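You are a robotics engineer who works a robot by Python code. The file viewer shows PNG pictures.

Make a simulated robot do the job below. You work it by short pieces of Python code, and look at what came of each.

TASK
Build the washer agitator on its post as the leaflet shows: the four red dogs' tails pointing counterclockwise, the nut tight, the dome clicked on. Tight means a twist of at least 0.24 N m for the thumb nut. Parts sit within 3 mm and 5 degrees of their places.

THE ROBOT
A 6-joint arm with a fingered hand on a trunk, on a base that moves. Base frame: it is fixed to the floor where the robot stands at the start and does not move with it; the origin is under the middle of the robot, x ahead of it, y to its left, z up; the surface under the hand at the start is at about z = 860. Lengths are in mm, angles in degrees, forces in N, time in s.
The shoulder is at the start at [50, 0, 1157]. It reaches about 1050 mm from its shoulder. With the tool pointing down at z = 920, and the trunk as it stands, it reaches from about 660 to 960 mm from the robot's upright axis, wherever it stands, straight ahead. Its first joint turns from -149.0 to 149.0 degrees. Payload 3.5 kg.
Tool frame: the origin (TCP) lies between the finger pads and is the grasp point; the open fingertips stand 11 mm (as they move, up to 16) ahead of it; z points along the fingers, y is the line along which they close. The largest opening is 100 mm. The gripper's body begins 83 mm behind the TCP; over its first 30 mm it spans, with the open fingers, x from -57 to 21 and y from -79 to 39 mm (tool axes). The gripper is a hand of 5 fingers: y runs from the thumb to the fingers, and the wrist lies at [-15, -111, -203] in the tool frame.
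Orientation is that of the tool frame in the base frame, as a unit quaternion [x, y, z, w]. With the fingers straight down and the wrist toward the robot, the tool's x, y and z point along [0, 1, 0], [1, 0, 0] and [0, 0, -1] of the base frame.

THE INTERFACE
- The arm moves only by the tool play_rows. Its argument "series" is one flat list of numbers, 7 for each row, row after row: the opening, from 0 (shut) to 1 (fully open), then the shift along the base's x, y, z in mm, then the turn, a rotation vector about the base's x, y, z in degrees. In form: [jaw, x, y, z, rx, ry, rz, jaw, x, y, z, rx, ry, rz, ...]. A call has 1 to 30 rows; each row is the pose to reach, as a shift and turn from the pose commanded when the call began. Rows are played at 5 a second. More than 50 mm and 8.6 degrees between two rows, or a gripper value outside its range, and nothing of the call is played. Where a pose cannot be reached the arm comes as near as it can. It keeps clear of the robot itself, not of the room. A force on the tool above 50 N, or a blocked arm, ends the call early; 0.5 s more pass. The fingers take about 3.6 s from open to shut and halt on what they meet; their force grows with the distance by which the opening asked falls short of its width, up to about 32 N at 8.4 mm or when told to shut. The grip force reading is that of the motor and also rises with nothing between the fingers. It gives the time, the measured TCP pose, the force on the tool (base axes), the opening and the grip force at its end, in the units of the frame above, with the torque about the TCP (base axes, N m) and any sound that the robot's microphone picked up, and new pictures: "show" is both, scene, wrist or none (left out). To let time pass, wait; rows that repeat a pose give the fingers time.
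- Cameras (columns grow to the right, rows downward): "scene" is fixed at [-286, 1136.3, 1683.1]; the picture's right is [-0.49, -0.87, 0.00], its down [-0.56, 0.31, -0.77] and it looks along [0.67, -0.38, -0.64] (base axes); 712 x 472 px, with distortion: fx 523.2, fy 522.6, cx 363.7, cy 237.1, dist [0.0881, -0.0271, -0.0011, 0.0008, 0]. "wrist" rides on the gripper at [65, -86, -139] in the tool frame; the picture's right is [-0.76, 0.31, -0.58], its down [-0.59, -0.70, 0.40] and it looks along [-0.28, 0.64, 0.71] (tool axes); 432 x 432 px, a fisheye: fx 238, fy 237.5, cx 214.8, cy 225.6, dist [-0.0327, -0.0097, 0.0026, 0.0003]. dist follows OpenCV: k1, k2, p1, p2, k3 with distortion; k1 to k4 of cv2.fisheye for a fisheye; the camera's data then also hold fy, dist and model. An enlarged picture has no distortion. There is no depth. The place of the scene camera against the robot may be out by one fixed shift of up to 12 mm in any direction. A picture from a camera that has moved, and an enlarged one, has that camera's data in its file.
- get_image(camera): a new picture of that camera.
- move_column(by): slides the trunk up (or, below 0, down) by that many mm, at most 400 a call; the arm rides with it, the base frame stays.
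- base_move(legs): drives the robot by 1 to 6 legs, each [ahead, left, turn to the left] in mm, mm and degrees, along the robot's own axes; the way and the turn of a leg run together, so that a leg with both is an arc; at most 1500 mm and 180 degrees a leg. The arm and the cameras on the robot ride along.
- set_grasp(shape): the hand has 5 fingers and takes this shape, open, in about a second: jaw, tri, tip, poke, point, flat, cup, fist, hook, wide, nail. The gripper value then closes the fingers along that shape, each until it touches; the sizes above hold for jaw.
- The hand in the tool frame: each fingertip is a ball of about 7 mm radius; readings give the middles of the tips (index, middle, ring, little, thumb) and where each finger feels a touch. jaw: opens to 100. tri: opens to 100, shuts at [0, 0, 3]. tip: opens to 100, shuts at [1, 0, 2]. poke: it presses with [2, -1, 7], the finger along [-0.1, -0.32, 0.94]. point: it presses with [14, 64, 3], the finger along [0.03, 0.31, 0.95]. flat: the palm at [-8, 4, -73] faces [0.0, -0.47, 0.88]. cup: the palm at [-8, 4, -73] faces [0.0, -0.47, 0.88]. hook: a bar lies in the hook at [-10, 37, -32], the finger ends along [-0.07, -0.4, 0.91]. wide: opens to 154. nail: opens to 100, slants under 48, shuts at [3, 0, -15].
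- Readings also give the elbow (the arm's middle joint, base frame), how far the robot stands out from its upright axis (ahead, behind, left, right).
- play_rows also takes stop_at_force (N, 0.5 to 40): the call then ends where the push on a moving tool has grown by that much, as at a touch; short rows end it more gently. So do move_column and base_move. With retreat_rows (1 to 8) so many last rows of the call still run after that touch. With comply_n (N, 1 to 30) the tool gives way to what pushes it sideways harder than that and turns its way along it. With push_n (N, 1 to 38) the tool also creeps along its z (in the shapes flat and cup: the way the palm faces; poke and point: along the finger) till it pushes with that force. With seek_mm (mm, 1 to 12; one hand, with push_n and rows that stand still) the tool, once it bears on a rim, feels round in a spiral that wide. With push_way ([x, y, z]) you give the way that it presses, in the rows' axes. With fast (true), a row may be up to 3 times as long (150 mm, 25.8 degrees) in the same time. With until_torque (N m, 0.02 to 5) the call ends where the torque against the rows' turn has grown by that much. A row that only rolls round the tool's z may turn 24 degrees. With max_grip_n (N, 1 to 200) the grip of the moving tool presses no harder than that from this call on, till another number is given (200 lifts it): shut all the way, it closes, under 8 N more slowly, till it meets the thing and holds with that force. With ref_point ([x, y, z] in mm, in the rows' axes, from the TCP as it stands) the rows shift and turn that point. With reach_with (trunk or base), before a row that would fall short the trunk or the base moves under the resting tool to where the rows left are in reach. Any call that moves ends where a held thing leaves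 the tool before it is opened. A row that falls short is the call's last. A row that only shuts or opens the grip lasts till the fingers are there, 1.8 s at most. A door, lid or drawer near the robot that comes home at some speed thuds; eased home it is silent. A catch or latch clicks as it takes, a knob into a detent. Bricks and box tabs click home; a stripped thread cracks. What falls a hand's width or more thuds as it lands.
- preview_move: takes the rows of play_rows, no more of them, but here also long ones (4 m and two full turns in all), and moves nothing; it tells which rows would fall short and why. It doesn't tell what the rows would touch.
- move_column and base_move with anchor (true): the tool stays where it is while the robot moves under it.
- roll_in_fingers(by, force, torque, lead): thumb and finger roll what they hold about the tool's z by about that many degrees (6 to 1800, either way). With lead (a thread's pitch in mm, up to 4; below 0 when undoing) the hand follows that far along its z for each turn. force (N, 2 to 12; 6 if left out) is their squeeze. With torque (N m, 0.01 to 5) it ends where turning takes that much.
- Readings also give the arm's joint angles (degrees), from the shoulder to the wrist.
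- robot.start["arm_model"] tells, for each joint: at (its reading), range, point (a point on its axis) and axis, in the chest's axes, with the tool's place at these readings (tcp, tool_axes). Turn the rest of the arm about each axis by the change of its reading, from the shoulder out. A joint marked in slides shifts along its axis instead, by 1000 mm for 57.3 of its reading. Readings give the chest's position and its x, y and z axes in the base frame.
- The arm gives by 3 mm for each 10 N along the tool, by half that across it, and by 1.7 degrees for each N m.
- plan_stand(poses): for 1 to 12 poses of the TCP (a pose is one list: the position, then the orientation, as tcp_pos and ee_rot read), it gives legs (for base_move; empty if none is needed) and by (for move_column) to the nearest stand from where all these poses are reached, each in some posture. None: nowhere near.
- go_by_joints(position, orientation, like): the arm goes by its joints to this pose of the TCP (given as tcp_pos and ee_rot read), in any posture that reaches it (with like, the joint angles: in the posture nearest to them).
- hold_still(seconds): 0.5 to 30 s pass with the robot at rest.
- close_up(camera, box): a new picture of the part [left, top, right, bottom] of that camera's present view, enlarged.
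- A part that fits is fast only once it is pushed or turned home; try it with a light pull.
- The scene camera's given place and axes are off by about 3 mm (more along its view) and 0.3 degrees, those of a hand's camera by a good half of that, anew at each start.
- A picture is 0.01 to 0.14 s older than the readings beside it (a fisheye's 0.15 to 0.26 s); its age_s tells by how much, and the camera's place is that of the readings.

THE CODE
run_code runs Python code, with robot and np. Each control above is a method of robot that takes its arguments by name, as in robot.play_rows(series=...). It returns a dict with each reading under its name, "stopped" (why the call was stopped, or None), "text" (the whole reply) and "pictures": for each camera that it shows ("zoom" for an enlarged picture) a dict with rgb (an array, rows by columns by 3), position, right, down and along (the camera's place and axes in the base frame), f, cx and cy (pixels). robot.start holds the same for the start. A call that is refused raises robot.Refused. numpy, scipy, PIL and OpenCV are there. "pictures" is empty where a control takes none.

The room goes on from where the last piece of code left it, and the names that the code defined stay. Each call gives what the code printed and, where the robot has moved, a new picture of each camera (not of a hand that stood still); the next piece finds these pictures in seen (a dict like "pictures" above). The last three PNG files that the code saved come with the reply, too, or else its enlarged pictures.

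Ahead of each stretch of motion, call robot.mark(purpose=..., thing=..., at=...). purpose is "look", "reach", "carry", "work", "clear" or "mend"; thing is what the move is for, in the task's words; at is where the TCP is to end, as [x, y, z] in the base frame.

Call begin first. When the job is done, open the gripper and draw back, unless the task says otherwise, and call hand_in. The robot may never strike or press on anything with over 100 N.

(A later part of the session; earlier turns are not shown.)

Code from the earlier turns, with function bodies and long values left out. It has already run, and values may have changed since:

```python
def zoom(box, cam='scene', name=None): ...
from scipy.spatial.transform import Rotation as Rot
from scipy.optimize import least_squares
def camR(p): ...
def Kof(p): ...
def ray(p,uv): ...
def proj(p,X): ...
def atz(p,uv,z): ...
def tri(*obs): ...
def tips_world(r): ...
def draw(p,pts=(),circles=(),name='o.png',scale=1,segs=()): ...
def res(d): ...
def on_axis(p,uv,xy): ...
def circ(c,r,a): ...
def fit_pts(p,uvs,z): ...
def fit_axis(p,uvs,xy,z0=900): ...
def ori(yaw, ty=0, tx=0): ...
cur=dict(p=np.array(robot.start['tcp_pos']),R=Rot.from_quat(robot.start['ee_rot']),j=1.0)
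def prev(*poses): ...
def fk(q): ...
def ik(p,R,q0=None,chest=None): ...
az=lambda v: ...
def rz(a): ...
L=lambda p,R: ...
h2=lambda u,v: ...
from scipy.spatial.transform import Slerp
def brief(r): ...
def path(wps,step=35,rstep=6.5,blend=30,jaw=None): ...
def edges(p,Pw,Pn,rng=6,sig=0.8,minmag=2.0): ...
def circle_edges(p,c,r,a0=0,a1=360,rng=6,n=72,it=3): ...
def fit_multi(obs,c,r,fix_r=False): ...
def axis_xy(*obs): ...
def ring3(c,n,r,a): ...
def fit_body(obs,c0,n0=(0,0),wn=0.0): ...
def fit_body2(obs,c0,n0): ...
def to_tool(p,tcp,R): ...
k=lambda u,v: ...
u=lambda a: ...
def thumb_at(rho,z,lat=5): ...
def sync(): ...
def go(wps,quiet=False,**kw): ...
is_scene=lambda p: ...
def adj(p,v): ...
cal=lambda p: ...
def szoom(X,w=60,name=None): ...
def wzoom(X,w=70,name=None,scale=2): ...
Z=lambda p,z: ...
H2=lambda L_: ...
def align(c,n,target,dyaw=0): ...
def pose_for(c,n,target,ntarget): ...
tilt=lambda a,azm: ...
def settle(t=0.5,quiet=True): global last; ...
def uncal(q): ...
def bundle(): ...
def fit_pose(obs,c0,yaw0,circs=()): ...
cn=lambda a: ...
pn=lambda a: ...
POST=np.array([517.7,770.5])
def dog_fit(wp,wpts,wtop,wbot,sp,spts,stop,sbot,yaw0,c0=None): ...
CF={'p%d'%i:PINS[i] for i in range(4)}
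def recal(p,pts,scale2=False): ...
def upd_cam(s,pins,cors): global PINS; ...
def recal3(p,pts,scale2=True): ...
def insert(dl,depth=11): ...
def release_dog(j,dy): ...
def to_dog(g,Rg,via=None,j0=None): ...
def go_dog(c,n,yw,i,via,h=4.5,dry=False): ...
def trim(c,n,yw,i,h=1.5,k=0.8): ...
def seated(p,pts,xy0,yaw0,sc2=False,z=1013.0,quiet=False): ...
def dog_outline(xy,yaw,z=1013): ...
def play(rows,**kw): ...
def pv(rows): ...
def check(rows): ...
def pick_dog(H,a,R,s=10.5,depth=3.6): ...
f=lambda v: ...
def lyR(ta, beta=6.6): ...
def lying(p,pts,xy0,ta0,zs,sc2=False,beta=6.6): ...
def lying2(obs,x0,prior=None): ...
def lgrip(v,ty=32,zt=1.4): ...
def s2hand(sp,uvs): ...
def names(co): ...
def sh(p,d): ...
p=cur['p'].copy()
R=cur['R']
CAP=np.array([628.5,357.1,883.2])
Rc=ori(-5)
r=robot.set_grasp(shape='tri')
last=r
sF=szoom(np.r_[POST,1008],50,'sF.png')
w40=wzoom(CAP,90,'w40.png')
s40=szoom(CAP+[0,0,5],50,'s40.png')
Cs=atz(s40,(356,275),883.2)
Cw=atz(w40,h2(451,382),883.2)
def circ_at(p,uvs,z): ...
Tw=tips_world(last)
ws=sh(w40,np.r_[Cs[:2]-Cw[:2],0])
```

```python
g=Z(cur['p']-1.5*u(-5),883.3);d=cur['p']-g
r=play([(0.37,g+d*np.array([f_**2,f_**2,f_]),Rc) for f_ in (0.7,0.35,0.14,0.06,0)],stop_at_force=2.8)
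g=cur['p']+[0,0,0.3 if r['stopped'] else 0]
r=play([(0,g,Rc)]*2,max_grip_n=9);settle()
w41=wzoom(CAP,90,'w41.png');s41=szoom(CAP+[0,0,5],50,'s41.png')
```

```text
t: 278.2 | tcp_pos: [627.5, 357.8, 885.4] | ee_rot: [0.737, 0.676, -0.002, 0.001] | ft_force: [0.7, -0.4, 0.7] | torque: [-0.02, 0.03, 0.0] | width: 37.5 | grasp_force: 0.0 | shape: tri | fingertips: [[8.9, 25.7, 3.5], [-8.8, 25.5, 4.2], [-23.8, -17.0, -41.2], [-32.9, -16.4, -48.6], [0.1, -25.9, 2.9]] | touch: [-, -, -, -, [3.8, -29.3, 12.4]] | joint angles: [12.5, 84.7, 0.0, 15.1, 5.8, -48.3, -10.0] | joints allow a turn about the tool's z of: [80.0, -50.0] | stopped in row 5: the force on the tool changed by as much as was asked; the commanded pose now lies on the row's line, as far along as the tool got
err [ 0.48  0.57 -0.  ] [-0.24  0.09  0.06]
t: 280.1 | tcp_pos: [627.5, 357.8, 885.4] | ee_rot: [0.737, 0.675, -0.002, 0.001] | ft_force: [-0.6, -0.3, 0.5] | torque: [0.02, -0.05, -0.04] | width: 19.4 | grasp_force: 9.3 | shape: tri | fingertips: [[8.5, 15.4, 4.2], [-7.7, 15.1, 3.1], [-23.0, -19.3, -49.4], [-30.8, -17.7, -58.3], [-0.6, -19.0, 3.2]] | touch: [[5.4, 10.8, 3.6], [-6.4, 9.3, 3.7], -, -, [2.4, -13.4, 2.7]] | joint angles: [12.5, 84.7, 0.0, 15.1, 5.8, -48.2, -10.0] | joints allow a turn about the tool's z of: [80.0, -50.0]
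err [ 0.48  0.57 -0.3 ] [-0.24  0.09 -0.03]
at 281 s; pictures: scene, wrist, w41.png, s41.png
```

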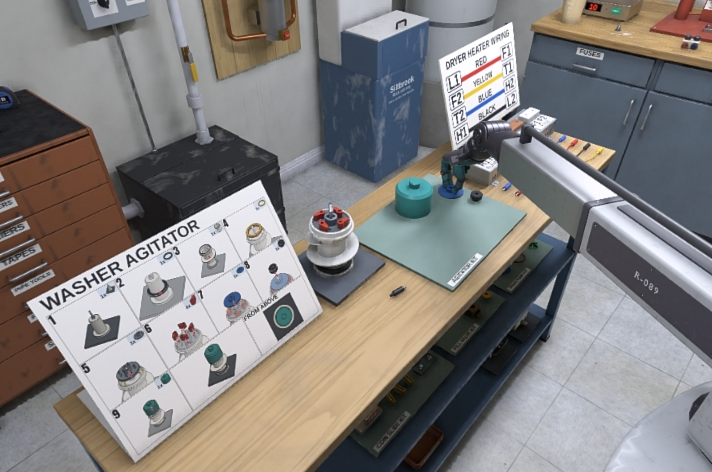

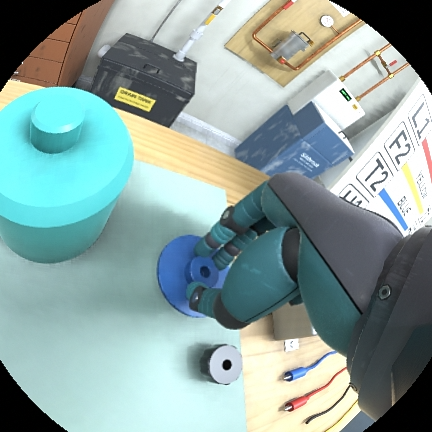

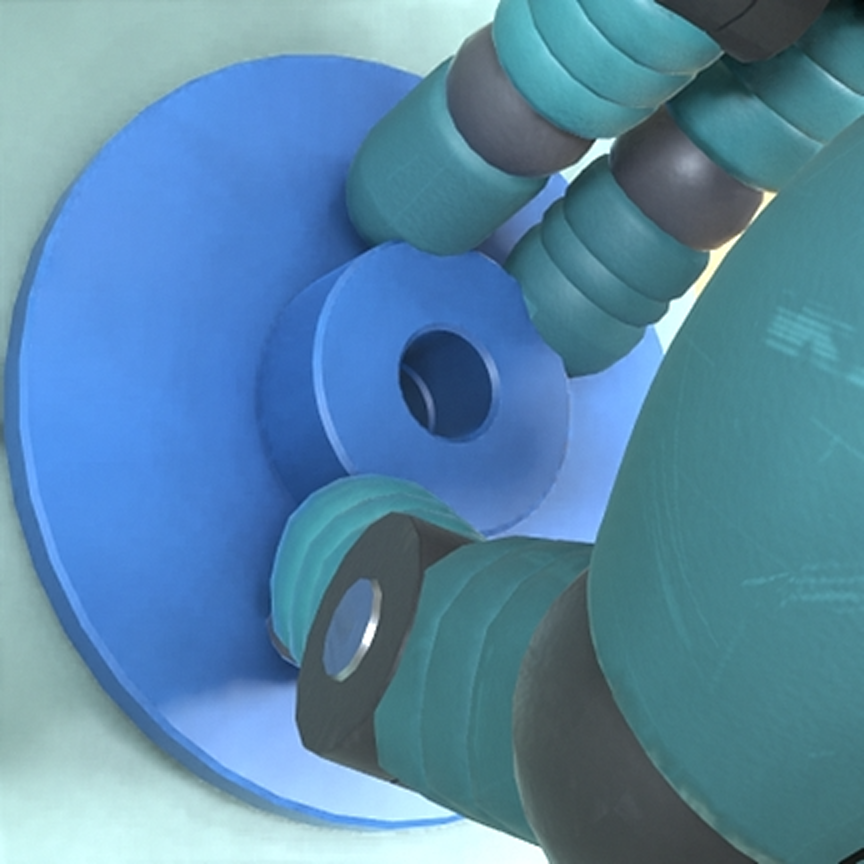

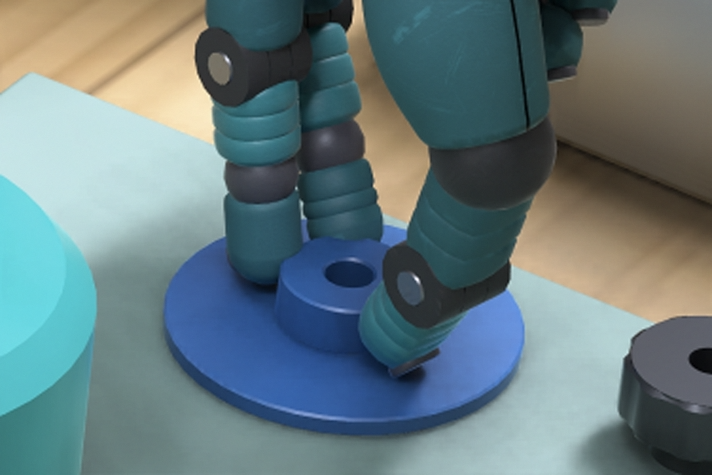

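```python
robot.mark(purpose='carry',thing='blue cap',at=[float(POST[0]),float(POST[1]),1030.0])
p=cur['p'].copy();Rt=Rot.from_quat(last['ee_rot']);l0=last
r=play([(0,p+[0,0,4],Rc),(0,p+[0,0,12],Rc),(0,p+[0,0,16],Rc)],quiet=True);settle(quiet=False)
w42=wzoom(CAP+np.array(last['tcp_pos'])-l0['tcp_pos'],90,'w42.png');s42=szoom(CAP+[0,0,15],50,'s42.png');sP=szoom(np.r_[POST,1025],50,'sP.png')
```

```text
t: 281.9 | tcp_pos: [627.9, 358.8, 901.1] | ee_rot: [0.737, 0.675, -0.002, 0.001] | ft_force: [-0.5, 0.3, 0.4] | mean force: [0.46, -0.36, -0.11] | torque: [0.01, 0.01, -0.01] | width: 18.7 | grasp_force: 8.6 | shape: tri | fingertips: [[8.5, 15.4, 4.2], [-7.7, 15.1, 3.1], [-23.0, -19.7, -55.1], [-31.5, -16.2, -62.8], [-0.6, -19.0, 3.2]] | touch: [[6.0, 10.7, 4.3], [-7.2, 9.6, 4.3], -, -, [2.1, -14.0, 2.9]] | joint angles: [12.6, 85.9, 0.0, 15.1, 5.7, -49.4, -9.9]
at 282 s; pictures: scene, wrist, w42.png, s42.png, sP.png
```

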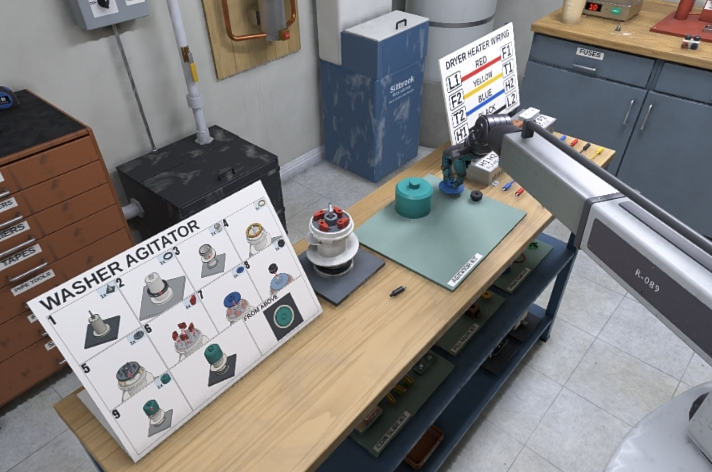

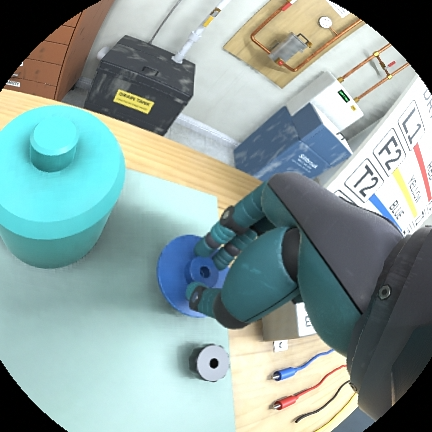

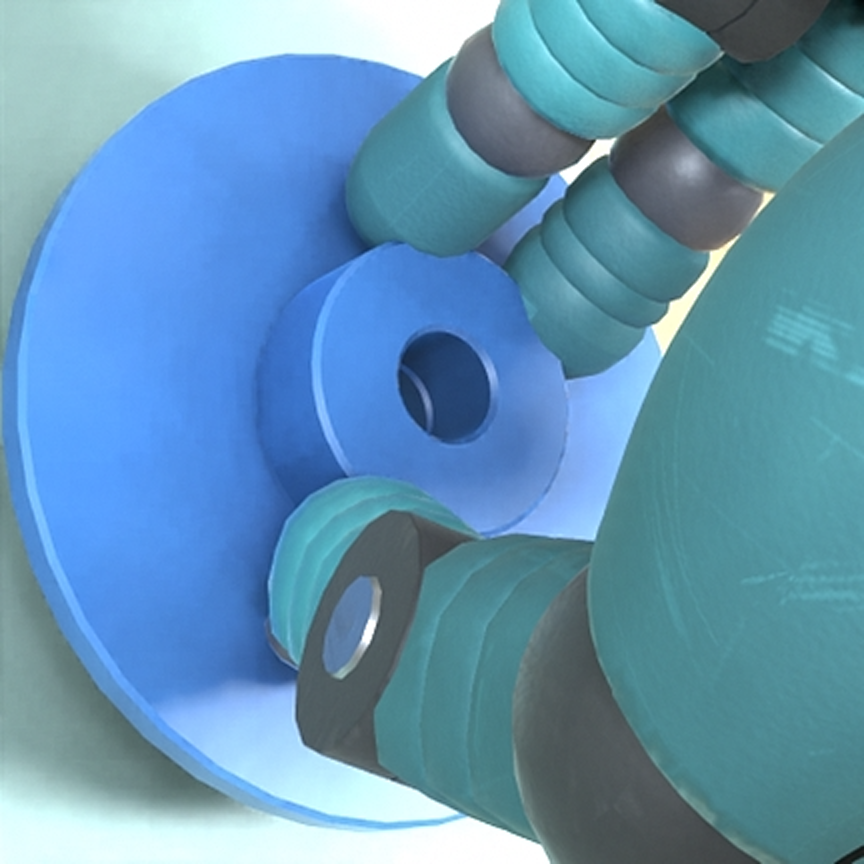

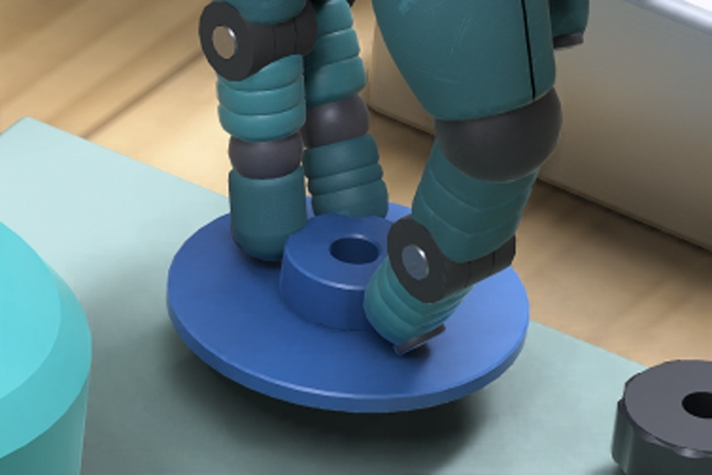

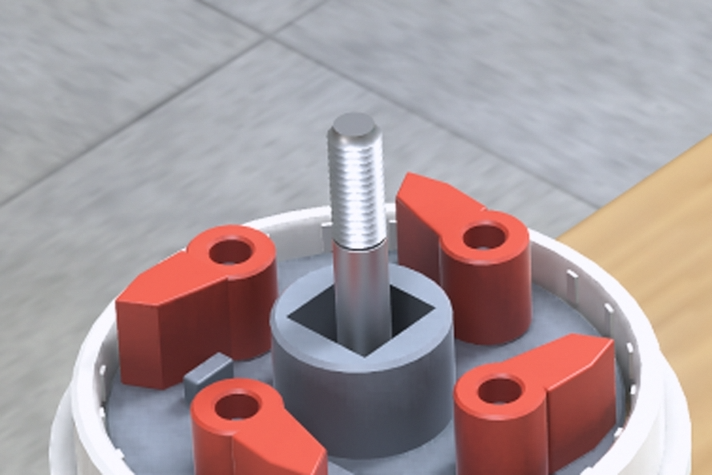

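```python
STUD=atz(sP,(354,124),1048.4);print('stud',STUD)
for k_,u_ in dict(h0=(231,250),h1=(237,405),h2_=(500,390),h3=(484,235)).items(): CF[k_]=atz(sP,u_,1012.7)
for k_,u_ in dict(t2=(615,340),t0=(116,301),l0=(158,305),l2=(571,334)).items(): CF[k_]=atz(sP,u_,1013.0)
for k_,u_ in dict(t1=(306,382),l1=(319,357)).items(): CF[k_]=atz(sF,u_,1013.0)
c,n,e_=fit_body2([(w42,H2([(320,54),(200,82),(90,170),(20,370),(45,545),(150,715),(300,810),(400,825)]),33.6,-10.2),
 (w42,H2([(398,385),(440,326),(498,390),(455,444),(480,345),(412,420)]),4.6,-0.2),
 (s42,[(166,287),(200,232),(529,303),(365,399),(225,365),(475,372)],33.7,-10.2),(s42,[(330,250),(381,251),(355,236),(355,265)],4.6,-0.2)],CAP+[0,0,16],[0,0])
print(c,np.degrees(n[:2]),e_)
p,R=align(c,n,Z(STUD,1048.4+13.8+6),20);print(p)
p0=cur['p'].copy();sl=Slerp([0,1],Rot.concatenate([cur['R'],R]))
go([(Z(p0+[-10,0,0],965),sl(0.05)),(np.array([570,500,1050.]),sl(0.45)),(p+[6,-60,22],sl(0.95)),(p+[0,0,16],R),(p,R)],step=32,blend=16,quiet=True);settle(quiet=False)
w43=wzoom(np.r_[POST,1040],115,'w43.png');s43=szoom(np.r_[POST,1038],55,'s43.png')
```

```text
stud [ 517.64  770.53 1048.4 ]
[629.78 357.59 899.24] [-1.39  2.63] 0.55
[ 514.65  769.39 1070.76]
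18 rows; bad [] min [-18.23  87.33   0.    10.37   0.03 -66.71 -10.69] max [ 12.85 102.19   0.    14.76   6.53 -50.72   4.13]
t: 287.0 | tcp_pos: [514.9, 770.4, 1070.0] | ee_rot: [0.61, 0.792, 0.004, -0.025] | ft_force: [0.4, 0.1, 0.6] | mean force: [-0.37, -0.12, 0.14] | torque: [-0.01, 0.0, -0.03] | width: 16.9 | grasp_force: 8.8 | shape: tri | fingertips: [[8.5, 15.4, 4.2], [-8.0, 14.3, 4.6], [-23.0, -19.2, -54.9], [-32.3, -17.0, -63.0], [0.8, -18.8, 3.3]] | touch: [[5.9, 11.2, 3.9], [-7.3, 9.9, 3.0], -, -, [2.0, -13.9, 3.3]] | joint angles: [-18.1, 100.2, 0.0, 10.9, 0.2, -64.5, 4.1]
at 287 s; pictures: scene, wrist, w43.png, s43.png
```

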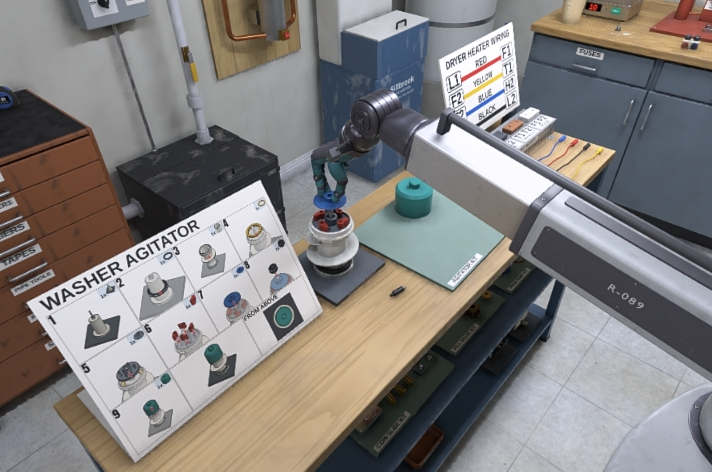

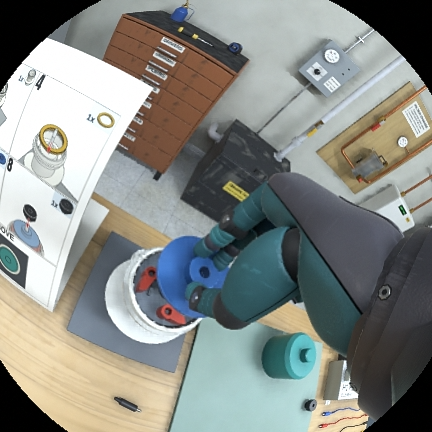

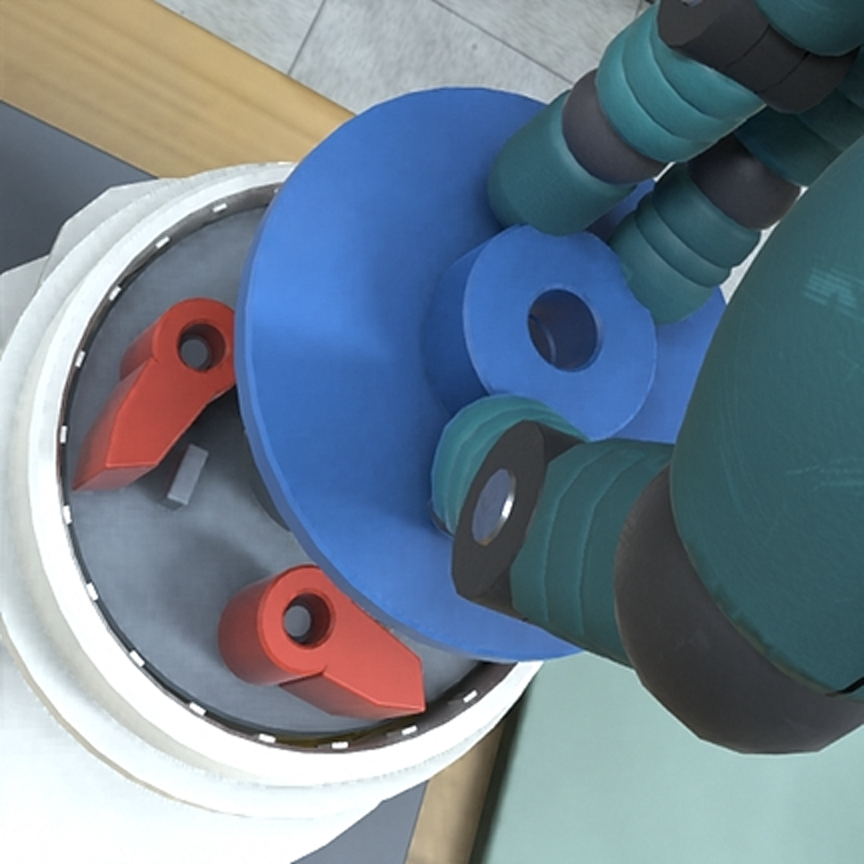

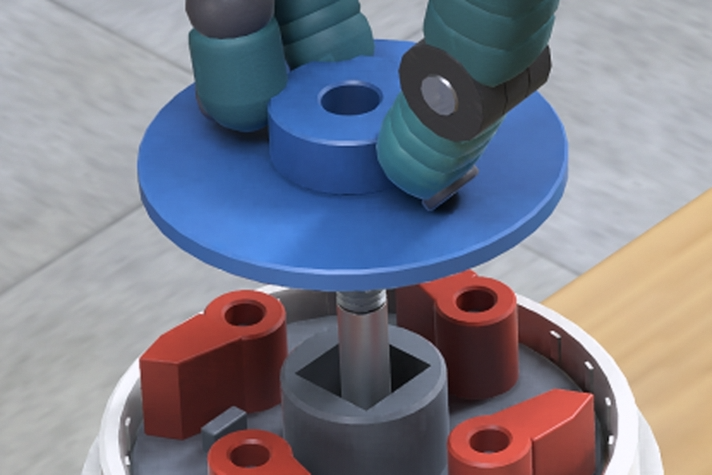

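```python
vv=recal3(w43,dict(h1=(202,346),h2_=(308,618),t2=(425,711),l2=(422,659),t1=(104,468),l1=(156,466)));w43c=adj(w43,vv)
print(tri((s43,(351,99)),(w43c,h2(566,329))))
c,n,e_=fit_body2([(w43c,H2([(460,86),(370,107),(290,178),(248,330),(268,450),(350,577),(450,642),(530,658)]),33.6,-10.2),
 (w43c,H2([(528,322),(558,286),(604,330),(572,372)]),4.9,-0.1),(w43c,H2([(465,300),(485,245),(658,335),(640,410),(605,437),(478,375)]),12.7,-0.3),
 (s43,[(137,170),(165,108),(568,150),(548,100),(350,275),(200,238),(500,237)],33.7,-10.2),(s43,[(350,291),(200,255),(500,255),(145,205),(560,195)],33.7,-13.6),(s43,[(318,99),(384,98),(351,80),(351,118)],4.9,-0.1),(s43,[(272,165),(300,187),(352,196)],12.8,-10.2)],Z(STUD,1068),[0,0])
print(c,np.degrees(n[:2]),e_,'bottom',c-13.8*n,'stud',STUD)
```

```text
recal [-1.99 -1.01  0.08] [ 1.58 -0.22  0.4   0.53 -0.35  1.04 -1.55  0.16  1.09 -0.91 -1.18 -0.55  0.05]
(array([ 516.12,  771.35, 1068.83]), [0.0, 0.0])
[ 515.59  771.68 1069.62] [ 1.34 -1.03] 0.28 bottom [ 515.27  771.93 1055.83] stud [ 517.64  770.53 1048.4 ]
at 287 s; pictures: none, as the robot has not moved
```

```python
c=c+np.array([0.25,-0.15,-0.4])
p,R=align(c-13.8*n,n,Z(STUD,1050.4),0);p0=cur['p'].copy();sl=Slerp([0,1],Rot.concatenate([cur['R'],R]))
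r=play([(0,p0+(p-p0)*[.8,.8,.4],sl(.7)),(0,p,R)]+[(0,p-[0,0,d_],R) for d_ in (1.5,3,4.5,6,8)],stop_at_force=2.8);settle(quiet=False)
w44=wzoom(np.r_[POST,1035],115,'w44.png');s44=szoom(np.r_[POST,1038],55,'s44.png')
```

```text
t: 288.7 | tcp_pos: [516.5, 768.1, 1059.2] | ee_rot: [0.609, 0.793, 0.001, -0.011] | ft_force: [-1.0, 0.5, -0.1] | torque: [0.0, 0.03, 0.0] | width: 16.9 | grasp_force: 9.0 | shape: tri | fingertips: [[8.5, 15.4, 4.2], [-8.0, 14.3, 4.6], [-23.0, -19.2, -54.9], [-32.3, -17.0, -63.0], [0.8, -18.8, 3.3]] | touch: [[6.4, 10.4, 3.5], [-7.1, 10.5, 4.3], -, -, [2.0, -14.5, 3.1]] | joint angles: [-18.3, 99.1, 0.0, 10.7, -1.1, -62.8, 4.1] | joints allow a turn about the tool's z of: [110.0, -60.0]
err [ 0.07 -0.31  1.47] [-0.11  0.06 -0.05]
t: 289.2 | tcp_pos: [516.4, 768.1, 1059.2] | ee_rot: [0.609, 0.793, 0.001, -0.011] | ft_force: [0.4, 0.7, -0.1] | mean force: [0.19, -0.05, -0.11] | torque: [0.0, -0.01, 0.0] | width: 16.9 | grasp_force: 9.2 | shape: tri | fingertips: [[8.5, 15.4, 4.2], [-8.0, 14.3, 4.6], [-23.0, -19.2, -54.9], [-32.3, -17.0, -63.0], [0.8, -18.8, 3.3]] | touch: [[5.5, 11.4, 4.9], [-7.6, 10.0, 3.5], -, -, [1.4, -13.8, 2.8]] | joint angles: [-18.3, 99.1, 0.0, 10.7, -1.1, -62.8, 4.1]
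at 289 s; pictures: scene, wrist, w44.png, s44.png
```

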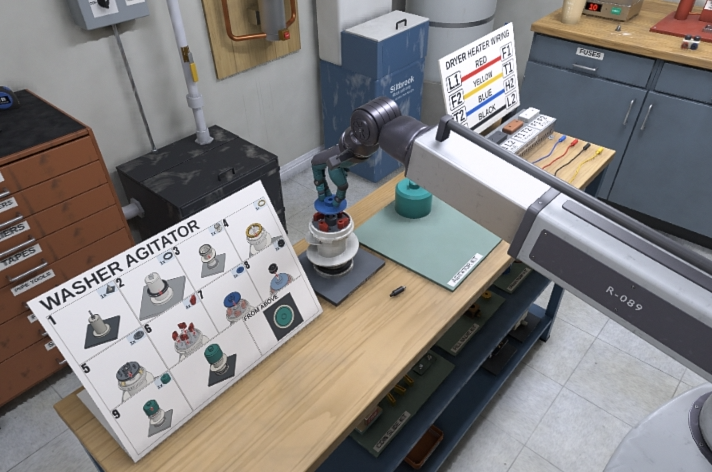

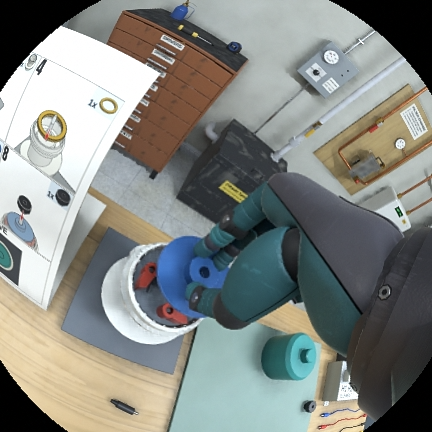

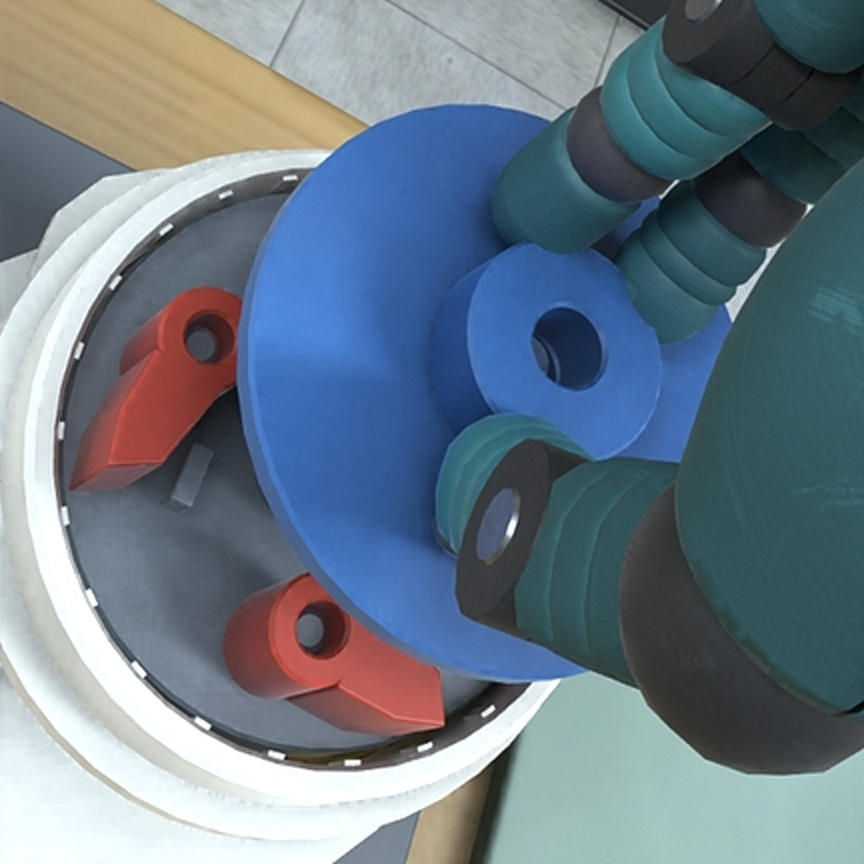

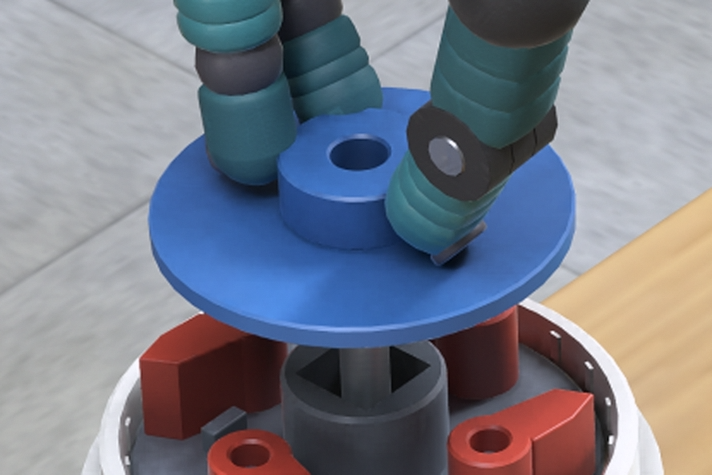

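```python
p=cur['p'].copy();R=cur['R']
r=play([(0,p-[0,0,d_],R) for d_ in (4,9,14,19,23.5,26,27.2,28.2,29.2,30.2)],stop_at_force=2.8)
print(p[2]-cur['p'][2])
s45=szoom(np.r_[POST,1025],55,'s45.png');w45=wzoom(np.r_[POST,1025],115,'w45.png')
```

```text
t: 291.8 | tcp_pos: [516.5, 769.6, 1030.3] | ee_rot: [0.609, 0.793, 0.001, -0.011] | ft_force: [-1.0, 1.3, 0.6] | torque: [-0.01, -0.01, -0.02] | width: 17.0 | grasp_force: 9.1 | shape: tri | fingertips: [[8.5, 15.4, 4.2], [-8.0, 14.3, 4.6], [-23.0, -19.2, -54.9], [-32.3, -17.0, -63.0], [0.8, -18.8, 3.3]] | touch: [[6.3, 11.2, 3.8], [-6.9, 10.0, 4.0], -, -, [2.5, -14.0, 2.3]] | joint angles: [-18.3, 96.6, 0.0, 10.5, -1.2, -60.3, 4.2] | joints allow a turn about the tool's z of: [110.0, -70.0] | stopped in row 10: the force on the tool changed by as much as was asked; the commanded pose now lies on the row's line, as far along as the tool got
err [0.07 1.19 0.  ] [-0.11  0.06 -0.05]
27.43332595224274
at 292 s; pictures: scene, wrist, s45.png, w45.png
```

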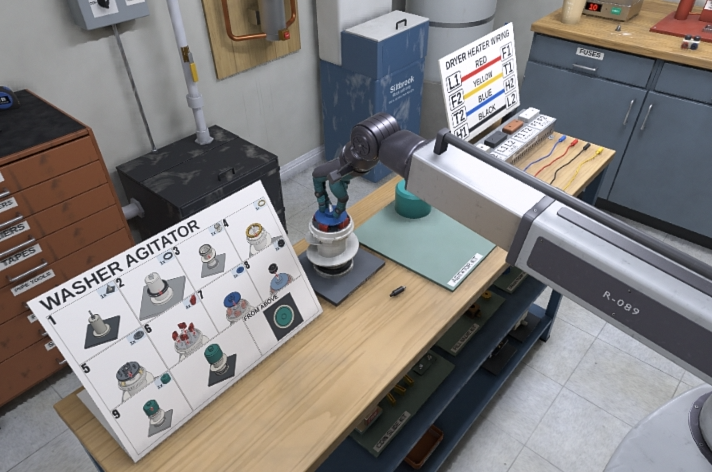

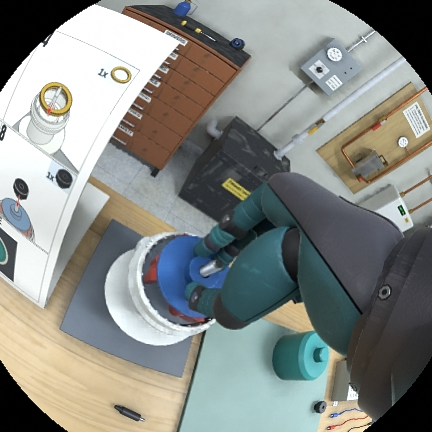

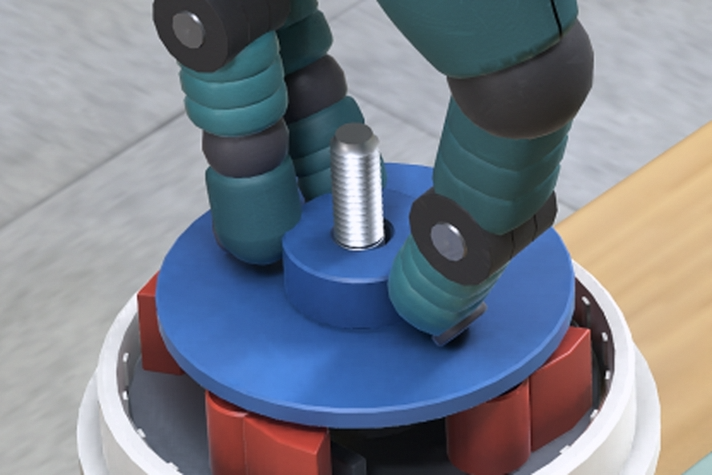

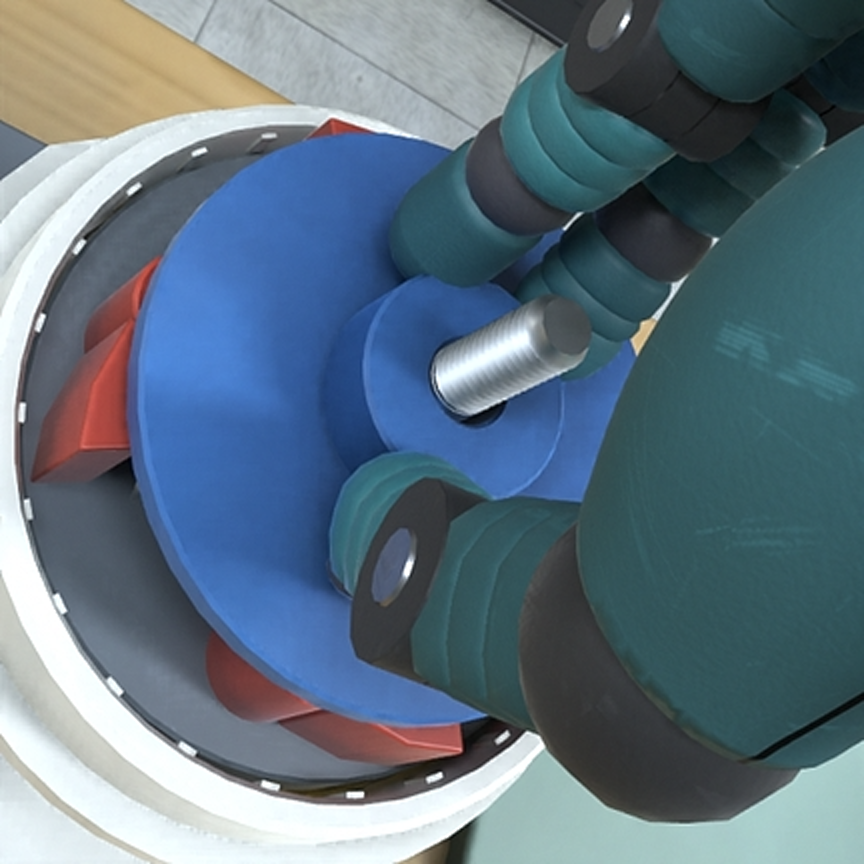

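```python
p=cur['p'].copy();R=cur['R'];NUT=np.array([566.2,322.7,889.8]);Rn=ori(25)
robot.mark(purpose='clear',thing='blue cap',at=[float(p[0]),float(p[1]),1075.0])
r=play([(0.40,p,R)]*2,max_grip_n=200)
assert 'touch:' not in r['text'] and r['width']>28
go([(Z(p,1074),R)],step=22,jaw=0.46,quiet=True)
s46=szoom(np.r_[POST,1025],55,'s46.png')
robot.mark(purpose='reach',thing='thumb nut',at=[float(NUT[0]),float(NUT[1]),887.0])
go([(np.array([522,690,1078.]),R),(np.array([545,470,1030.]),Rn),(Z(NUT+[-3,8,0],965),Rn),(Z(NUT,908),Rn)],step=35,blend=20,quiet=True);settle(quiet=False)
w47=wzoom(NUT-[0,0,6],75,'w47.png');s47=szoom(NUT+[0,0,3],50,'s47.png')
```

```text
t: 293.7 | tcp_pos: [516.5, 769.5, 1030.1] | ee_rot: [0.609, 0.793, 0.001, -0.011] | ft_force: [1.0, -0.7, 0.2] | mean force: [0.3, 0.1, 0.89] | torque: [0.01, -0.01, -0.02] | width: 38.9 | grasp_force: 0.1 | shape: tri | fingertips: [[8.2, 28.0, 4.1], [-8.3, 27.7, 4.1], [-23.0, -16.3, -40.8], [-33.7, -15.1, -49.8], [-0.5, -28.6, 3.0]] | touch: [-, [-12.0, 29.5, 11.7], -, -, -] | joint angles: [-18.3, 96.6, 0.0, 10.5, -1.2, -60.3, 4.2] | joints allow a turn about the tool's z of: [110.0, -70.0]
err [ 0.07  1.09 -0.2 ] [-0.11  0.06 -0.05]
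Traceback (most recent call last):
  File "code171", line 4, in <module>
    assert 'touch:' not in r['text'] and r['width']>28
           ^^^^^^^^^^^^^^^^^^^^^^^^^^^^^^^^^^^^^^^^^^^
AssertionError
at 294 s; pictures: scene, wrist
```

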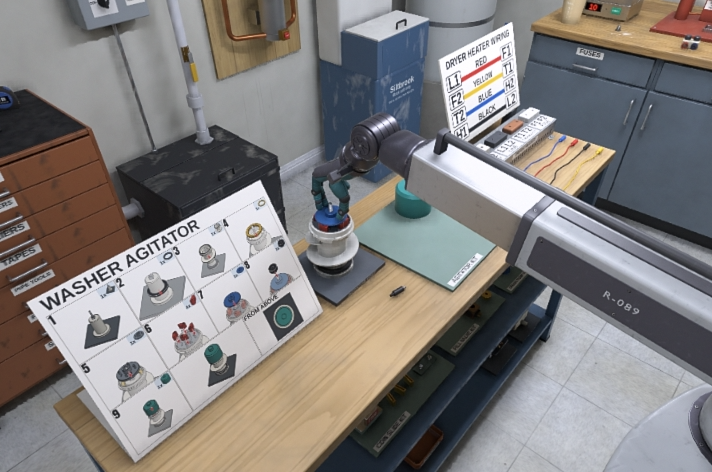

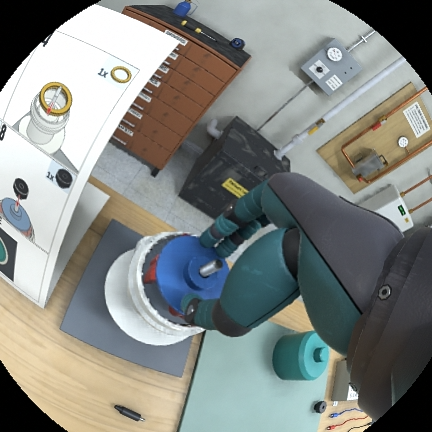

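```python
robot.mark(purpose='reach',thing='thumb nut',at=[float(NUT[0]),float(NUT[1]),887.0])
rows=path([(Z(p,1078),R),(np.array([522,690,1080.]),R),(np.array([545,470,1030.]),Rn),(Z(NUT+[-3,8,0],965),Rn),(Z(NUT,908),Rn)],step=33,blend=10)
rows=[(0.40 if i<1 else 0.46,a_,b_) for i,(j,a_,b_) in enumerate(rows)];assert check(rows);print([a_.round() for j,a_,b_ in rows[:4]])
r=play(rows,quiet=True);settle(quiet=False)
s46=szoom(np.r_[POST,1025],55,'s46.png');w47=wzoom(NUT-[0,0,3],75,'w47.png');s47=szoom(NUT+[0,0,3],50,'s47.png')
```

```text
19 rows; bad [] min [-18.41  86.38   0.     9.71  -1.33 -65.99 -53.64] max [ 20.39 101.11   0.    14.06  29.06 -61.74   4.12]
[array([ 516.,  768., 1048.]), array([ 517.,  765., 1076.]), array([ 519.,  736., 1079.]), array([ 521.,  705., 1080.])]
t: 299.1 | tcp_pos: [566.4, 323.4, 905.6] | ee_rot: [0.538, 0.843, 0.001, -0.002] | ft_force: [0.1, 0.8, -0.4] | mean force: [-0.52, -0.23, 0.06] | torque: [-0.02, -0.01, 0.02] | width: 46.2 | grasp_force: 0.1 | shape: tri | fingertips: [[9.2, 29.9, 3.8], [-7.9, 29.8, 3.5], [-22.8, -15.5, -41.1], [-33.7, -17.2, -48.7], [0.0, -31.1, 3.0]] | joint angles: [20.3, 86.3, 0.0, 14.1, 29.1, -61.8, -53.4]
at 299 s; pictures: scene, wrist, s46.png, w47.png, s47.png
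```

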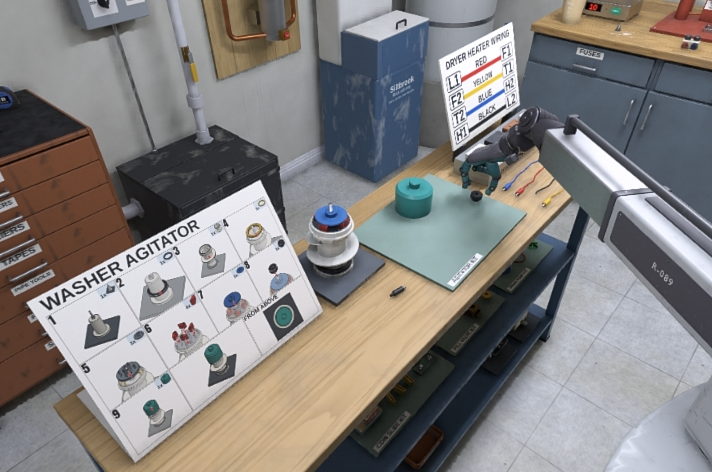

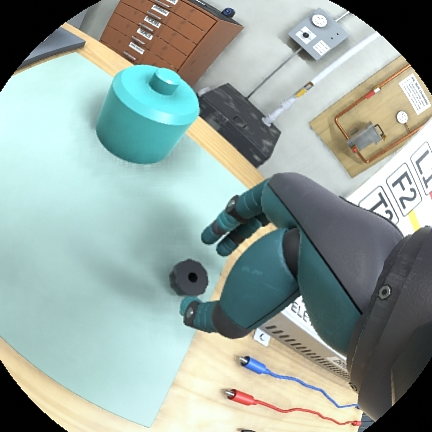

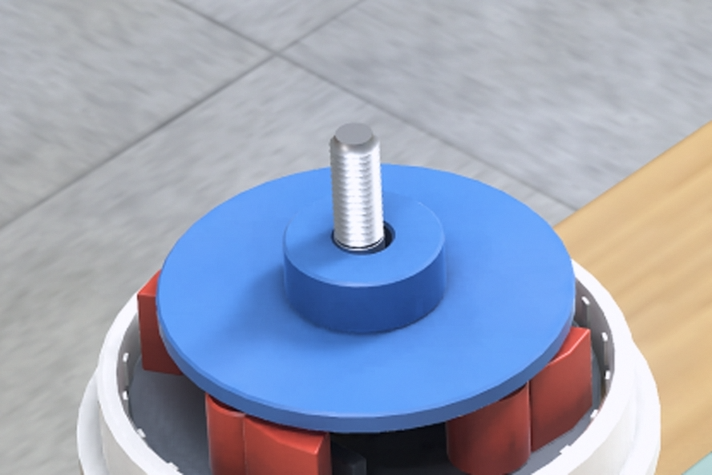

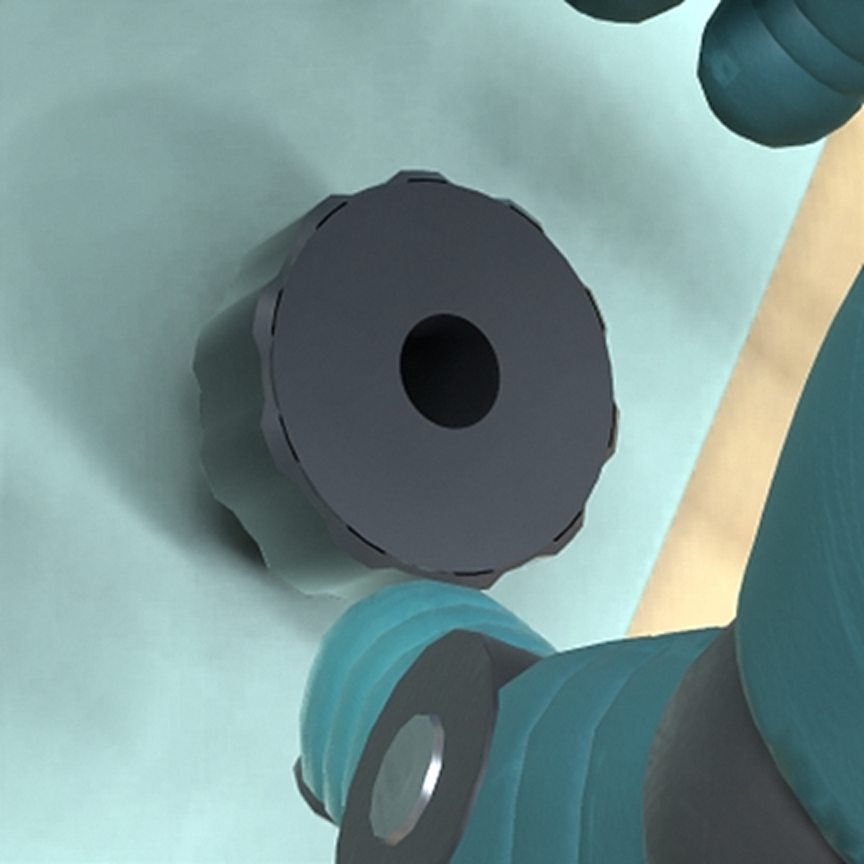

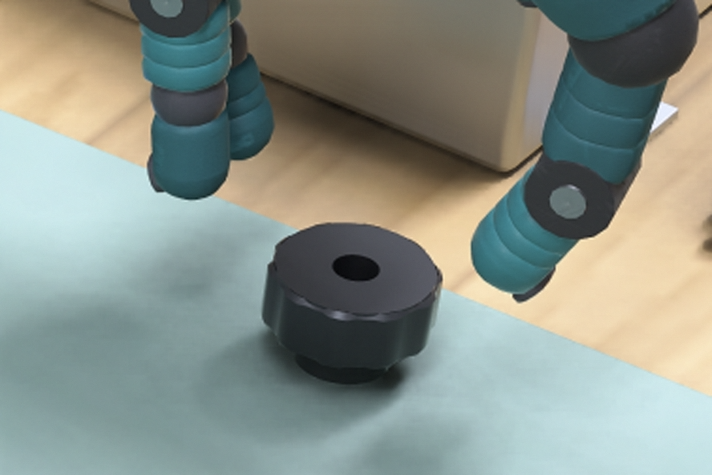

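```python
print(fit_axis(s46,[(156,290),(200,208),(365,163),(574,275),(370,415),(220,378),(520,370)],STUD[:2]+[-0.5,-0.5],1017),fit_pts(s46,[(156,290),(200,208),(574,275),(370,415),(220,378),(520,370)],1017.6))
Ns=atz(s47,(355.5,267),889.8);Nw=atz(w47,h2(450,371),889.8);print(Ns,Nw,tri((s47,(355.5,267)),(w47,h2(450,371))))
print('boss foot',fit_pts(s47,[(294,358),(315,378),(345,384),(375,380)],869.4))
print('top',fit_pts(w47,H2([(272,365),(300,250),(370,190),(480,194),(570,255),(613,385),(590,500),(520,565),(420,572),(320,497)]),889.8),fit_pts(s47,[(274,262),(305,229),(355,223),(410,238),(438,275),(400,308),(350,312),(295,294)],889.8))
ws=sh(w47,np.r_[Ns[:2]-Nw[:2],0]);Tw=tips_world(last)
for i,(a_,b_) in zip((0,1,4),(((191,162),(632,-57)),((239,124),(779,68)),((510,256),(385,690)))):
    X,e_=tri((s47,a_),(ws,h2(*b_)));print(e_,X-Tw[i],Rn.inv().apply(X-Ns))
```

```text
(array([1018.42,   34.14]), 0.61) (array([ 518.5 ,  769.36, 1017.6 ]), np.float64(34.42), 0.55)
[566.44 322.89 889.8 ] [566.12 322.63 889.8 ] (array([566.48, 322.65, 889.55]), [0.18, 0.18])
boss foot (array([566.38, 322.81, 869.4 ]), np.float64(8.99), 0.12)
top (array([566.14, 322.54, 889.8 ]), np.float64(15.02), 0.17) (array([566.34, 322.97, 889.8 ]), np.float64(14.9), 0.28)
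[0.0, 0.0] [ 4.39 -2.51  1.47] [  5.51  33.01 -13.5 ]
[0.0, 0.0] [ 2.34 -2.05  1.87] [-10.3   31.22 -14.12]
[0.15, 0.15] [0.95 1.57 2.44] [  1.56 -29.4  -15.26]
at 299 s; pictures: none, as the robot has not moved
```

```python
g=Z(cur['p']-0.5*u(25)+0.6*u(115),887.2);d=cur['p']-g
r=play([(0.43,g+d*f_,Rn) for f_ in (0.7,0.3,0.08,0)],quiet=True)
r=play([(0,g,Rn)]*2,max_grip_n=10);settle()
w48=wzoom(NUT-[0,0,3],75,'w48.png');s48=szoom(NUT+[0,0,3],50,'s48.png')
```

```text
t: 302.0 | tcp_pos: [565.9, 324.2, 885.5] | ee_rot: [0.538, 0.843, 0.001, -0.002] | ft_force: [-1.3, -0.2, 0.2] | mean force: [-0.12, 0.1, 0.05] | torque: [0.02, -0.01, 0.02] | width: 26.5 | grasp_force: 9.9 | shape: tri | fingertips: [[7.6, 20.7, 3.8], [-8.4, 18.5, 3.6], [-22.5, -19.7, -47.5], [-32.6, -18.0, -57.1], [1.4, -19.7, 1.9]] | touch: [[6.7, 15.5, 4.8], [-7.2, 14.0, 3.0], -, -, [2.5, -14.2, 2.4]] | joint angles: [20.3, 84.7, 0.0, 14.2, 29.5, -60.4, -54.4] | joints allow a turn about the tool's z of: [140.0, -40.0]
err [ 0.41  1.17 -1.7 ] [ 0.22  0.13 -0.09]
at 303 s; pictures: scene, wrist, w48.png, s48.png
```

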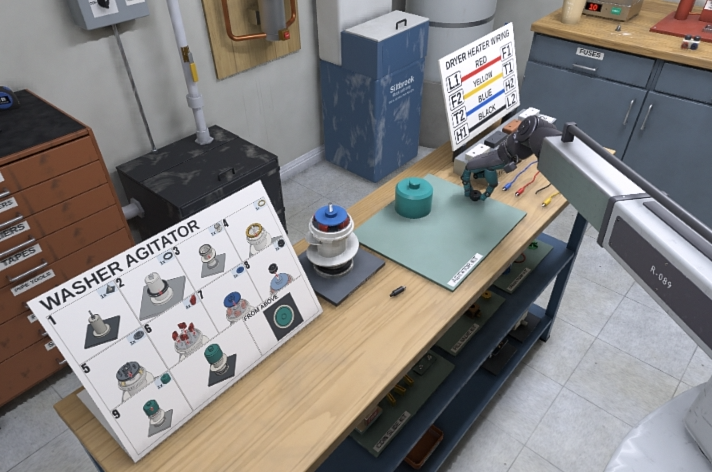

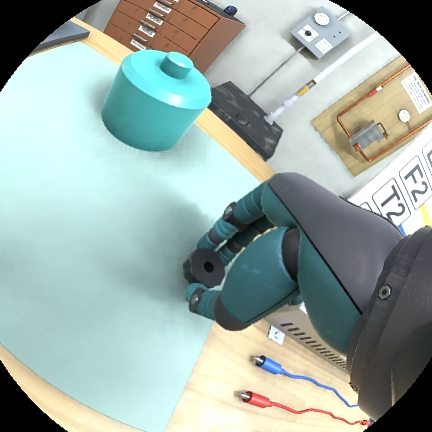

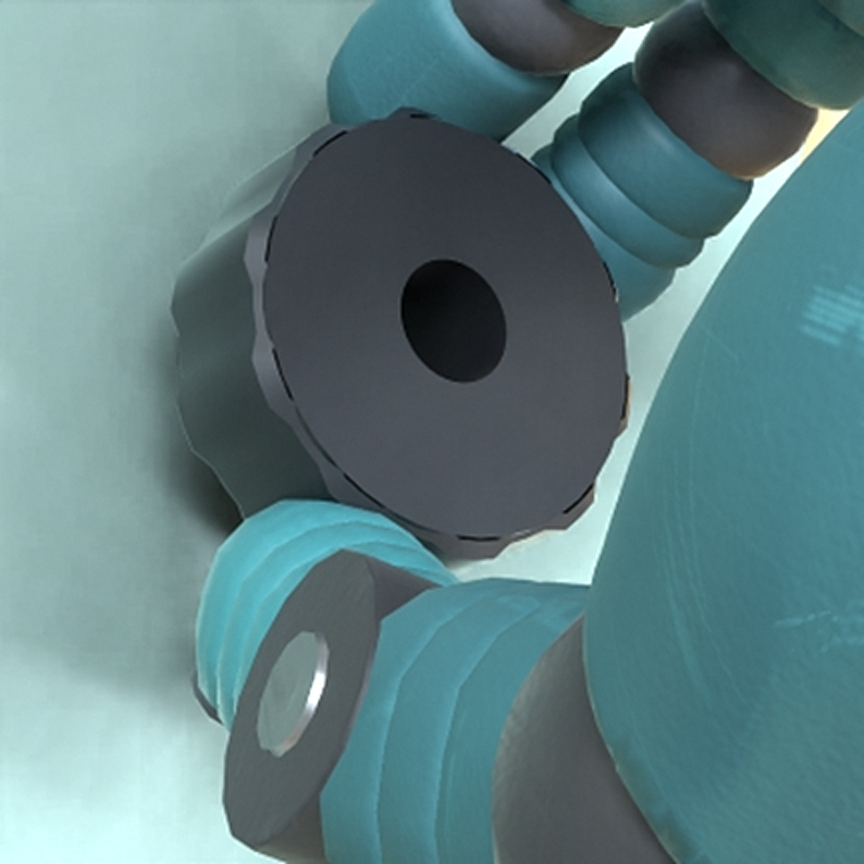

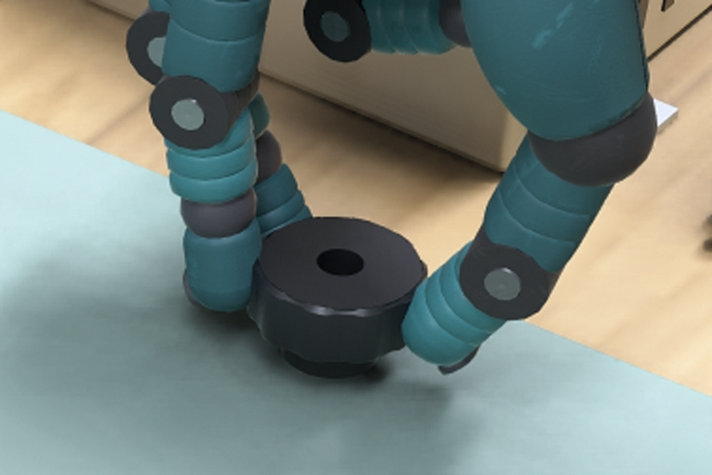

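```python
c,n,e_=fit_body2([(w48,H2([(265,300),(290,190),(365,125),(480,135),(575,212),(627,350),(605,460),(530,531),(425,529),(318,445)]),15.0,0),
 (w48,H2([(401,312),(445,259),(507,330),(463,382)]),4.3,0),
 (s48,[(260,258),(290,224),(340,216),(395,233),(424,270),(385,303),(335,307),(280,290)],14.95,0),(s48,[(279,353),(300,372),(330,378),(360,374)],9.0,-20.4),(s48,[(317,261),(365,261),(341,248),(341,275)],4.3,0)],NUT,[0,0])
print(c,np.degrees(n[:2]),e_,atz(s48,(341,261),889.8),fit_pts(s48,[(279,353),(300,372),(330,378),(360,374)],869.4))
n=np.array([0,0,1.]);p,R=align(c,n,Z(STUD,1048.4+20.4+7),37);p=p+[1.5,0,0];print(p)
p0=cur['p'].copy();sl=Slerp([0,1],Rot.concatenate([cur['R'],R]))
robot.mark(purpose='carry',thing='thumb nut',at=[float(p[0]),float(p[1]),float(p[2]-10)])
go([(Z(p0+[-3,5,0],940),sl(0.03)),(np.array([545,500,1050.]),sl(0.4)),(p+[4,-60,22],sl(0.95)),(p+[0,0,16],R),(p,R)],step=34,blend=16,quiet=True);settle(quiet=False)
w49=wzoom(np.r_[POST,1045],120,'w49.png');s49=szoom(np.r_[POST,1055],42,'s49.png')
```

```text
[568.33 325.3  890.84] [1.14 1.08] 0.23 [569.31 324.01 889.8 ] (array([569.38, 323.98, 869.4 ]), np.float64(9.09), 0.11)
[ 517.45  767.02 1072.16]
18 rows; bad [] min [-12.13  86.2    0.    11.95  27.8  -78.32 -54.06] max [ 20.34 101.4    0.    13.98  29.19 -61.72 -50.33]
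t: 307.6 | tcp_pos: [517.9, 767.3, 1071.6] | ee_rot: [0.243, 0.97, -0.003, 0.001] | ft_force: [0.3, -0.3, 0.0] | mean force: [-0.35, 0.24, -0.36] | torque: [0.0, 0.0, 0.03] | width: 26.3 | grasp_force: 10.1 | shape: tri | fingertips: [[8.4, 20.8, 3.9], [-9.2, 18.7, 4.4], [-23.0, -19.1, -54.9], [-32.0, -18.2, -63.5], [-0.7, -20.1, 1.8]] | touch: [[7.4, 14.4, 3.6], [-6.5, 14.0, 2.8], -, -, [1.0, -14.0, 1.9]] | joint angles: [-12.2, 99.6, 0.0, 13.3, 28.0, -75.4, -51.0]
at 308 s; pictures: scene, wrist, w49.png, s49.png
```

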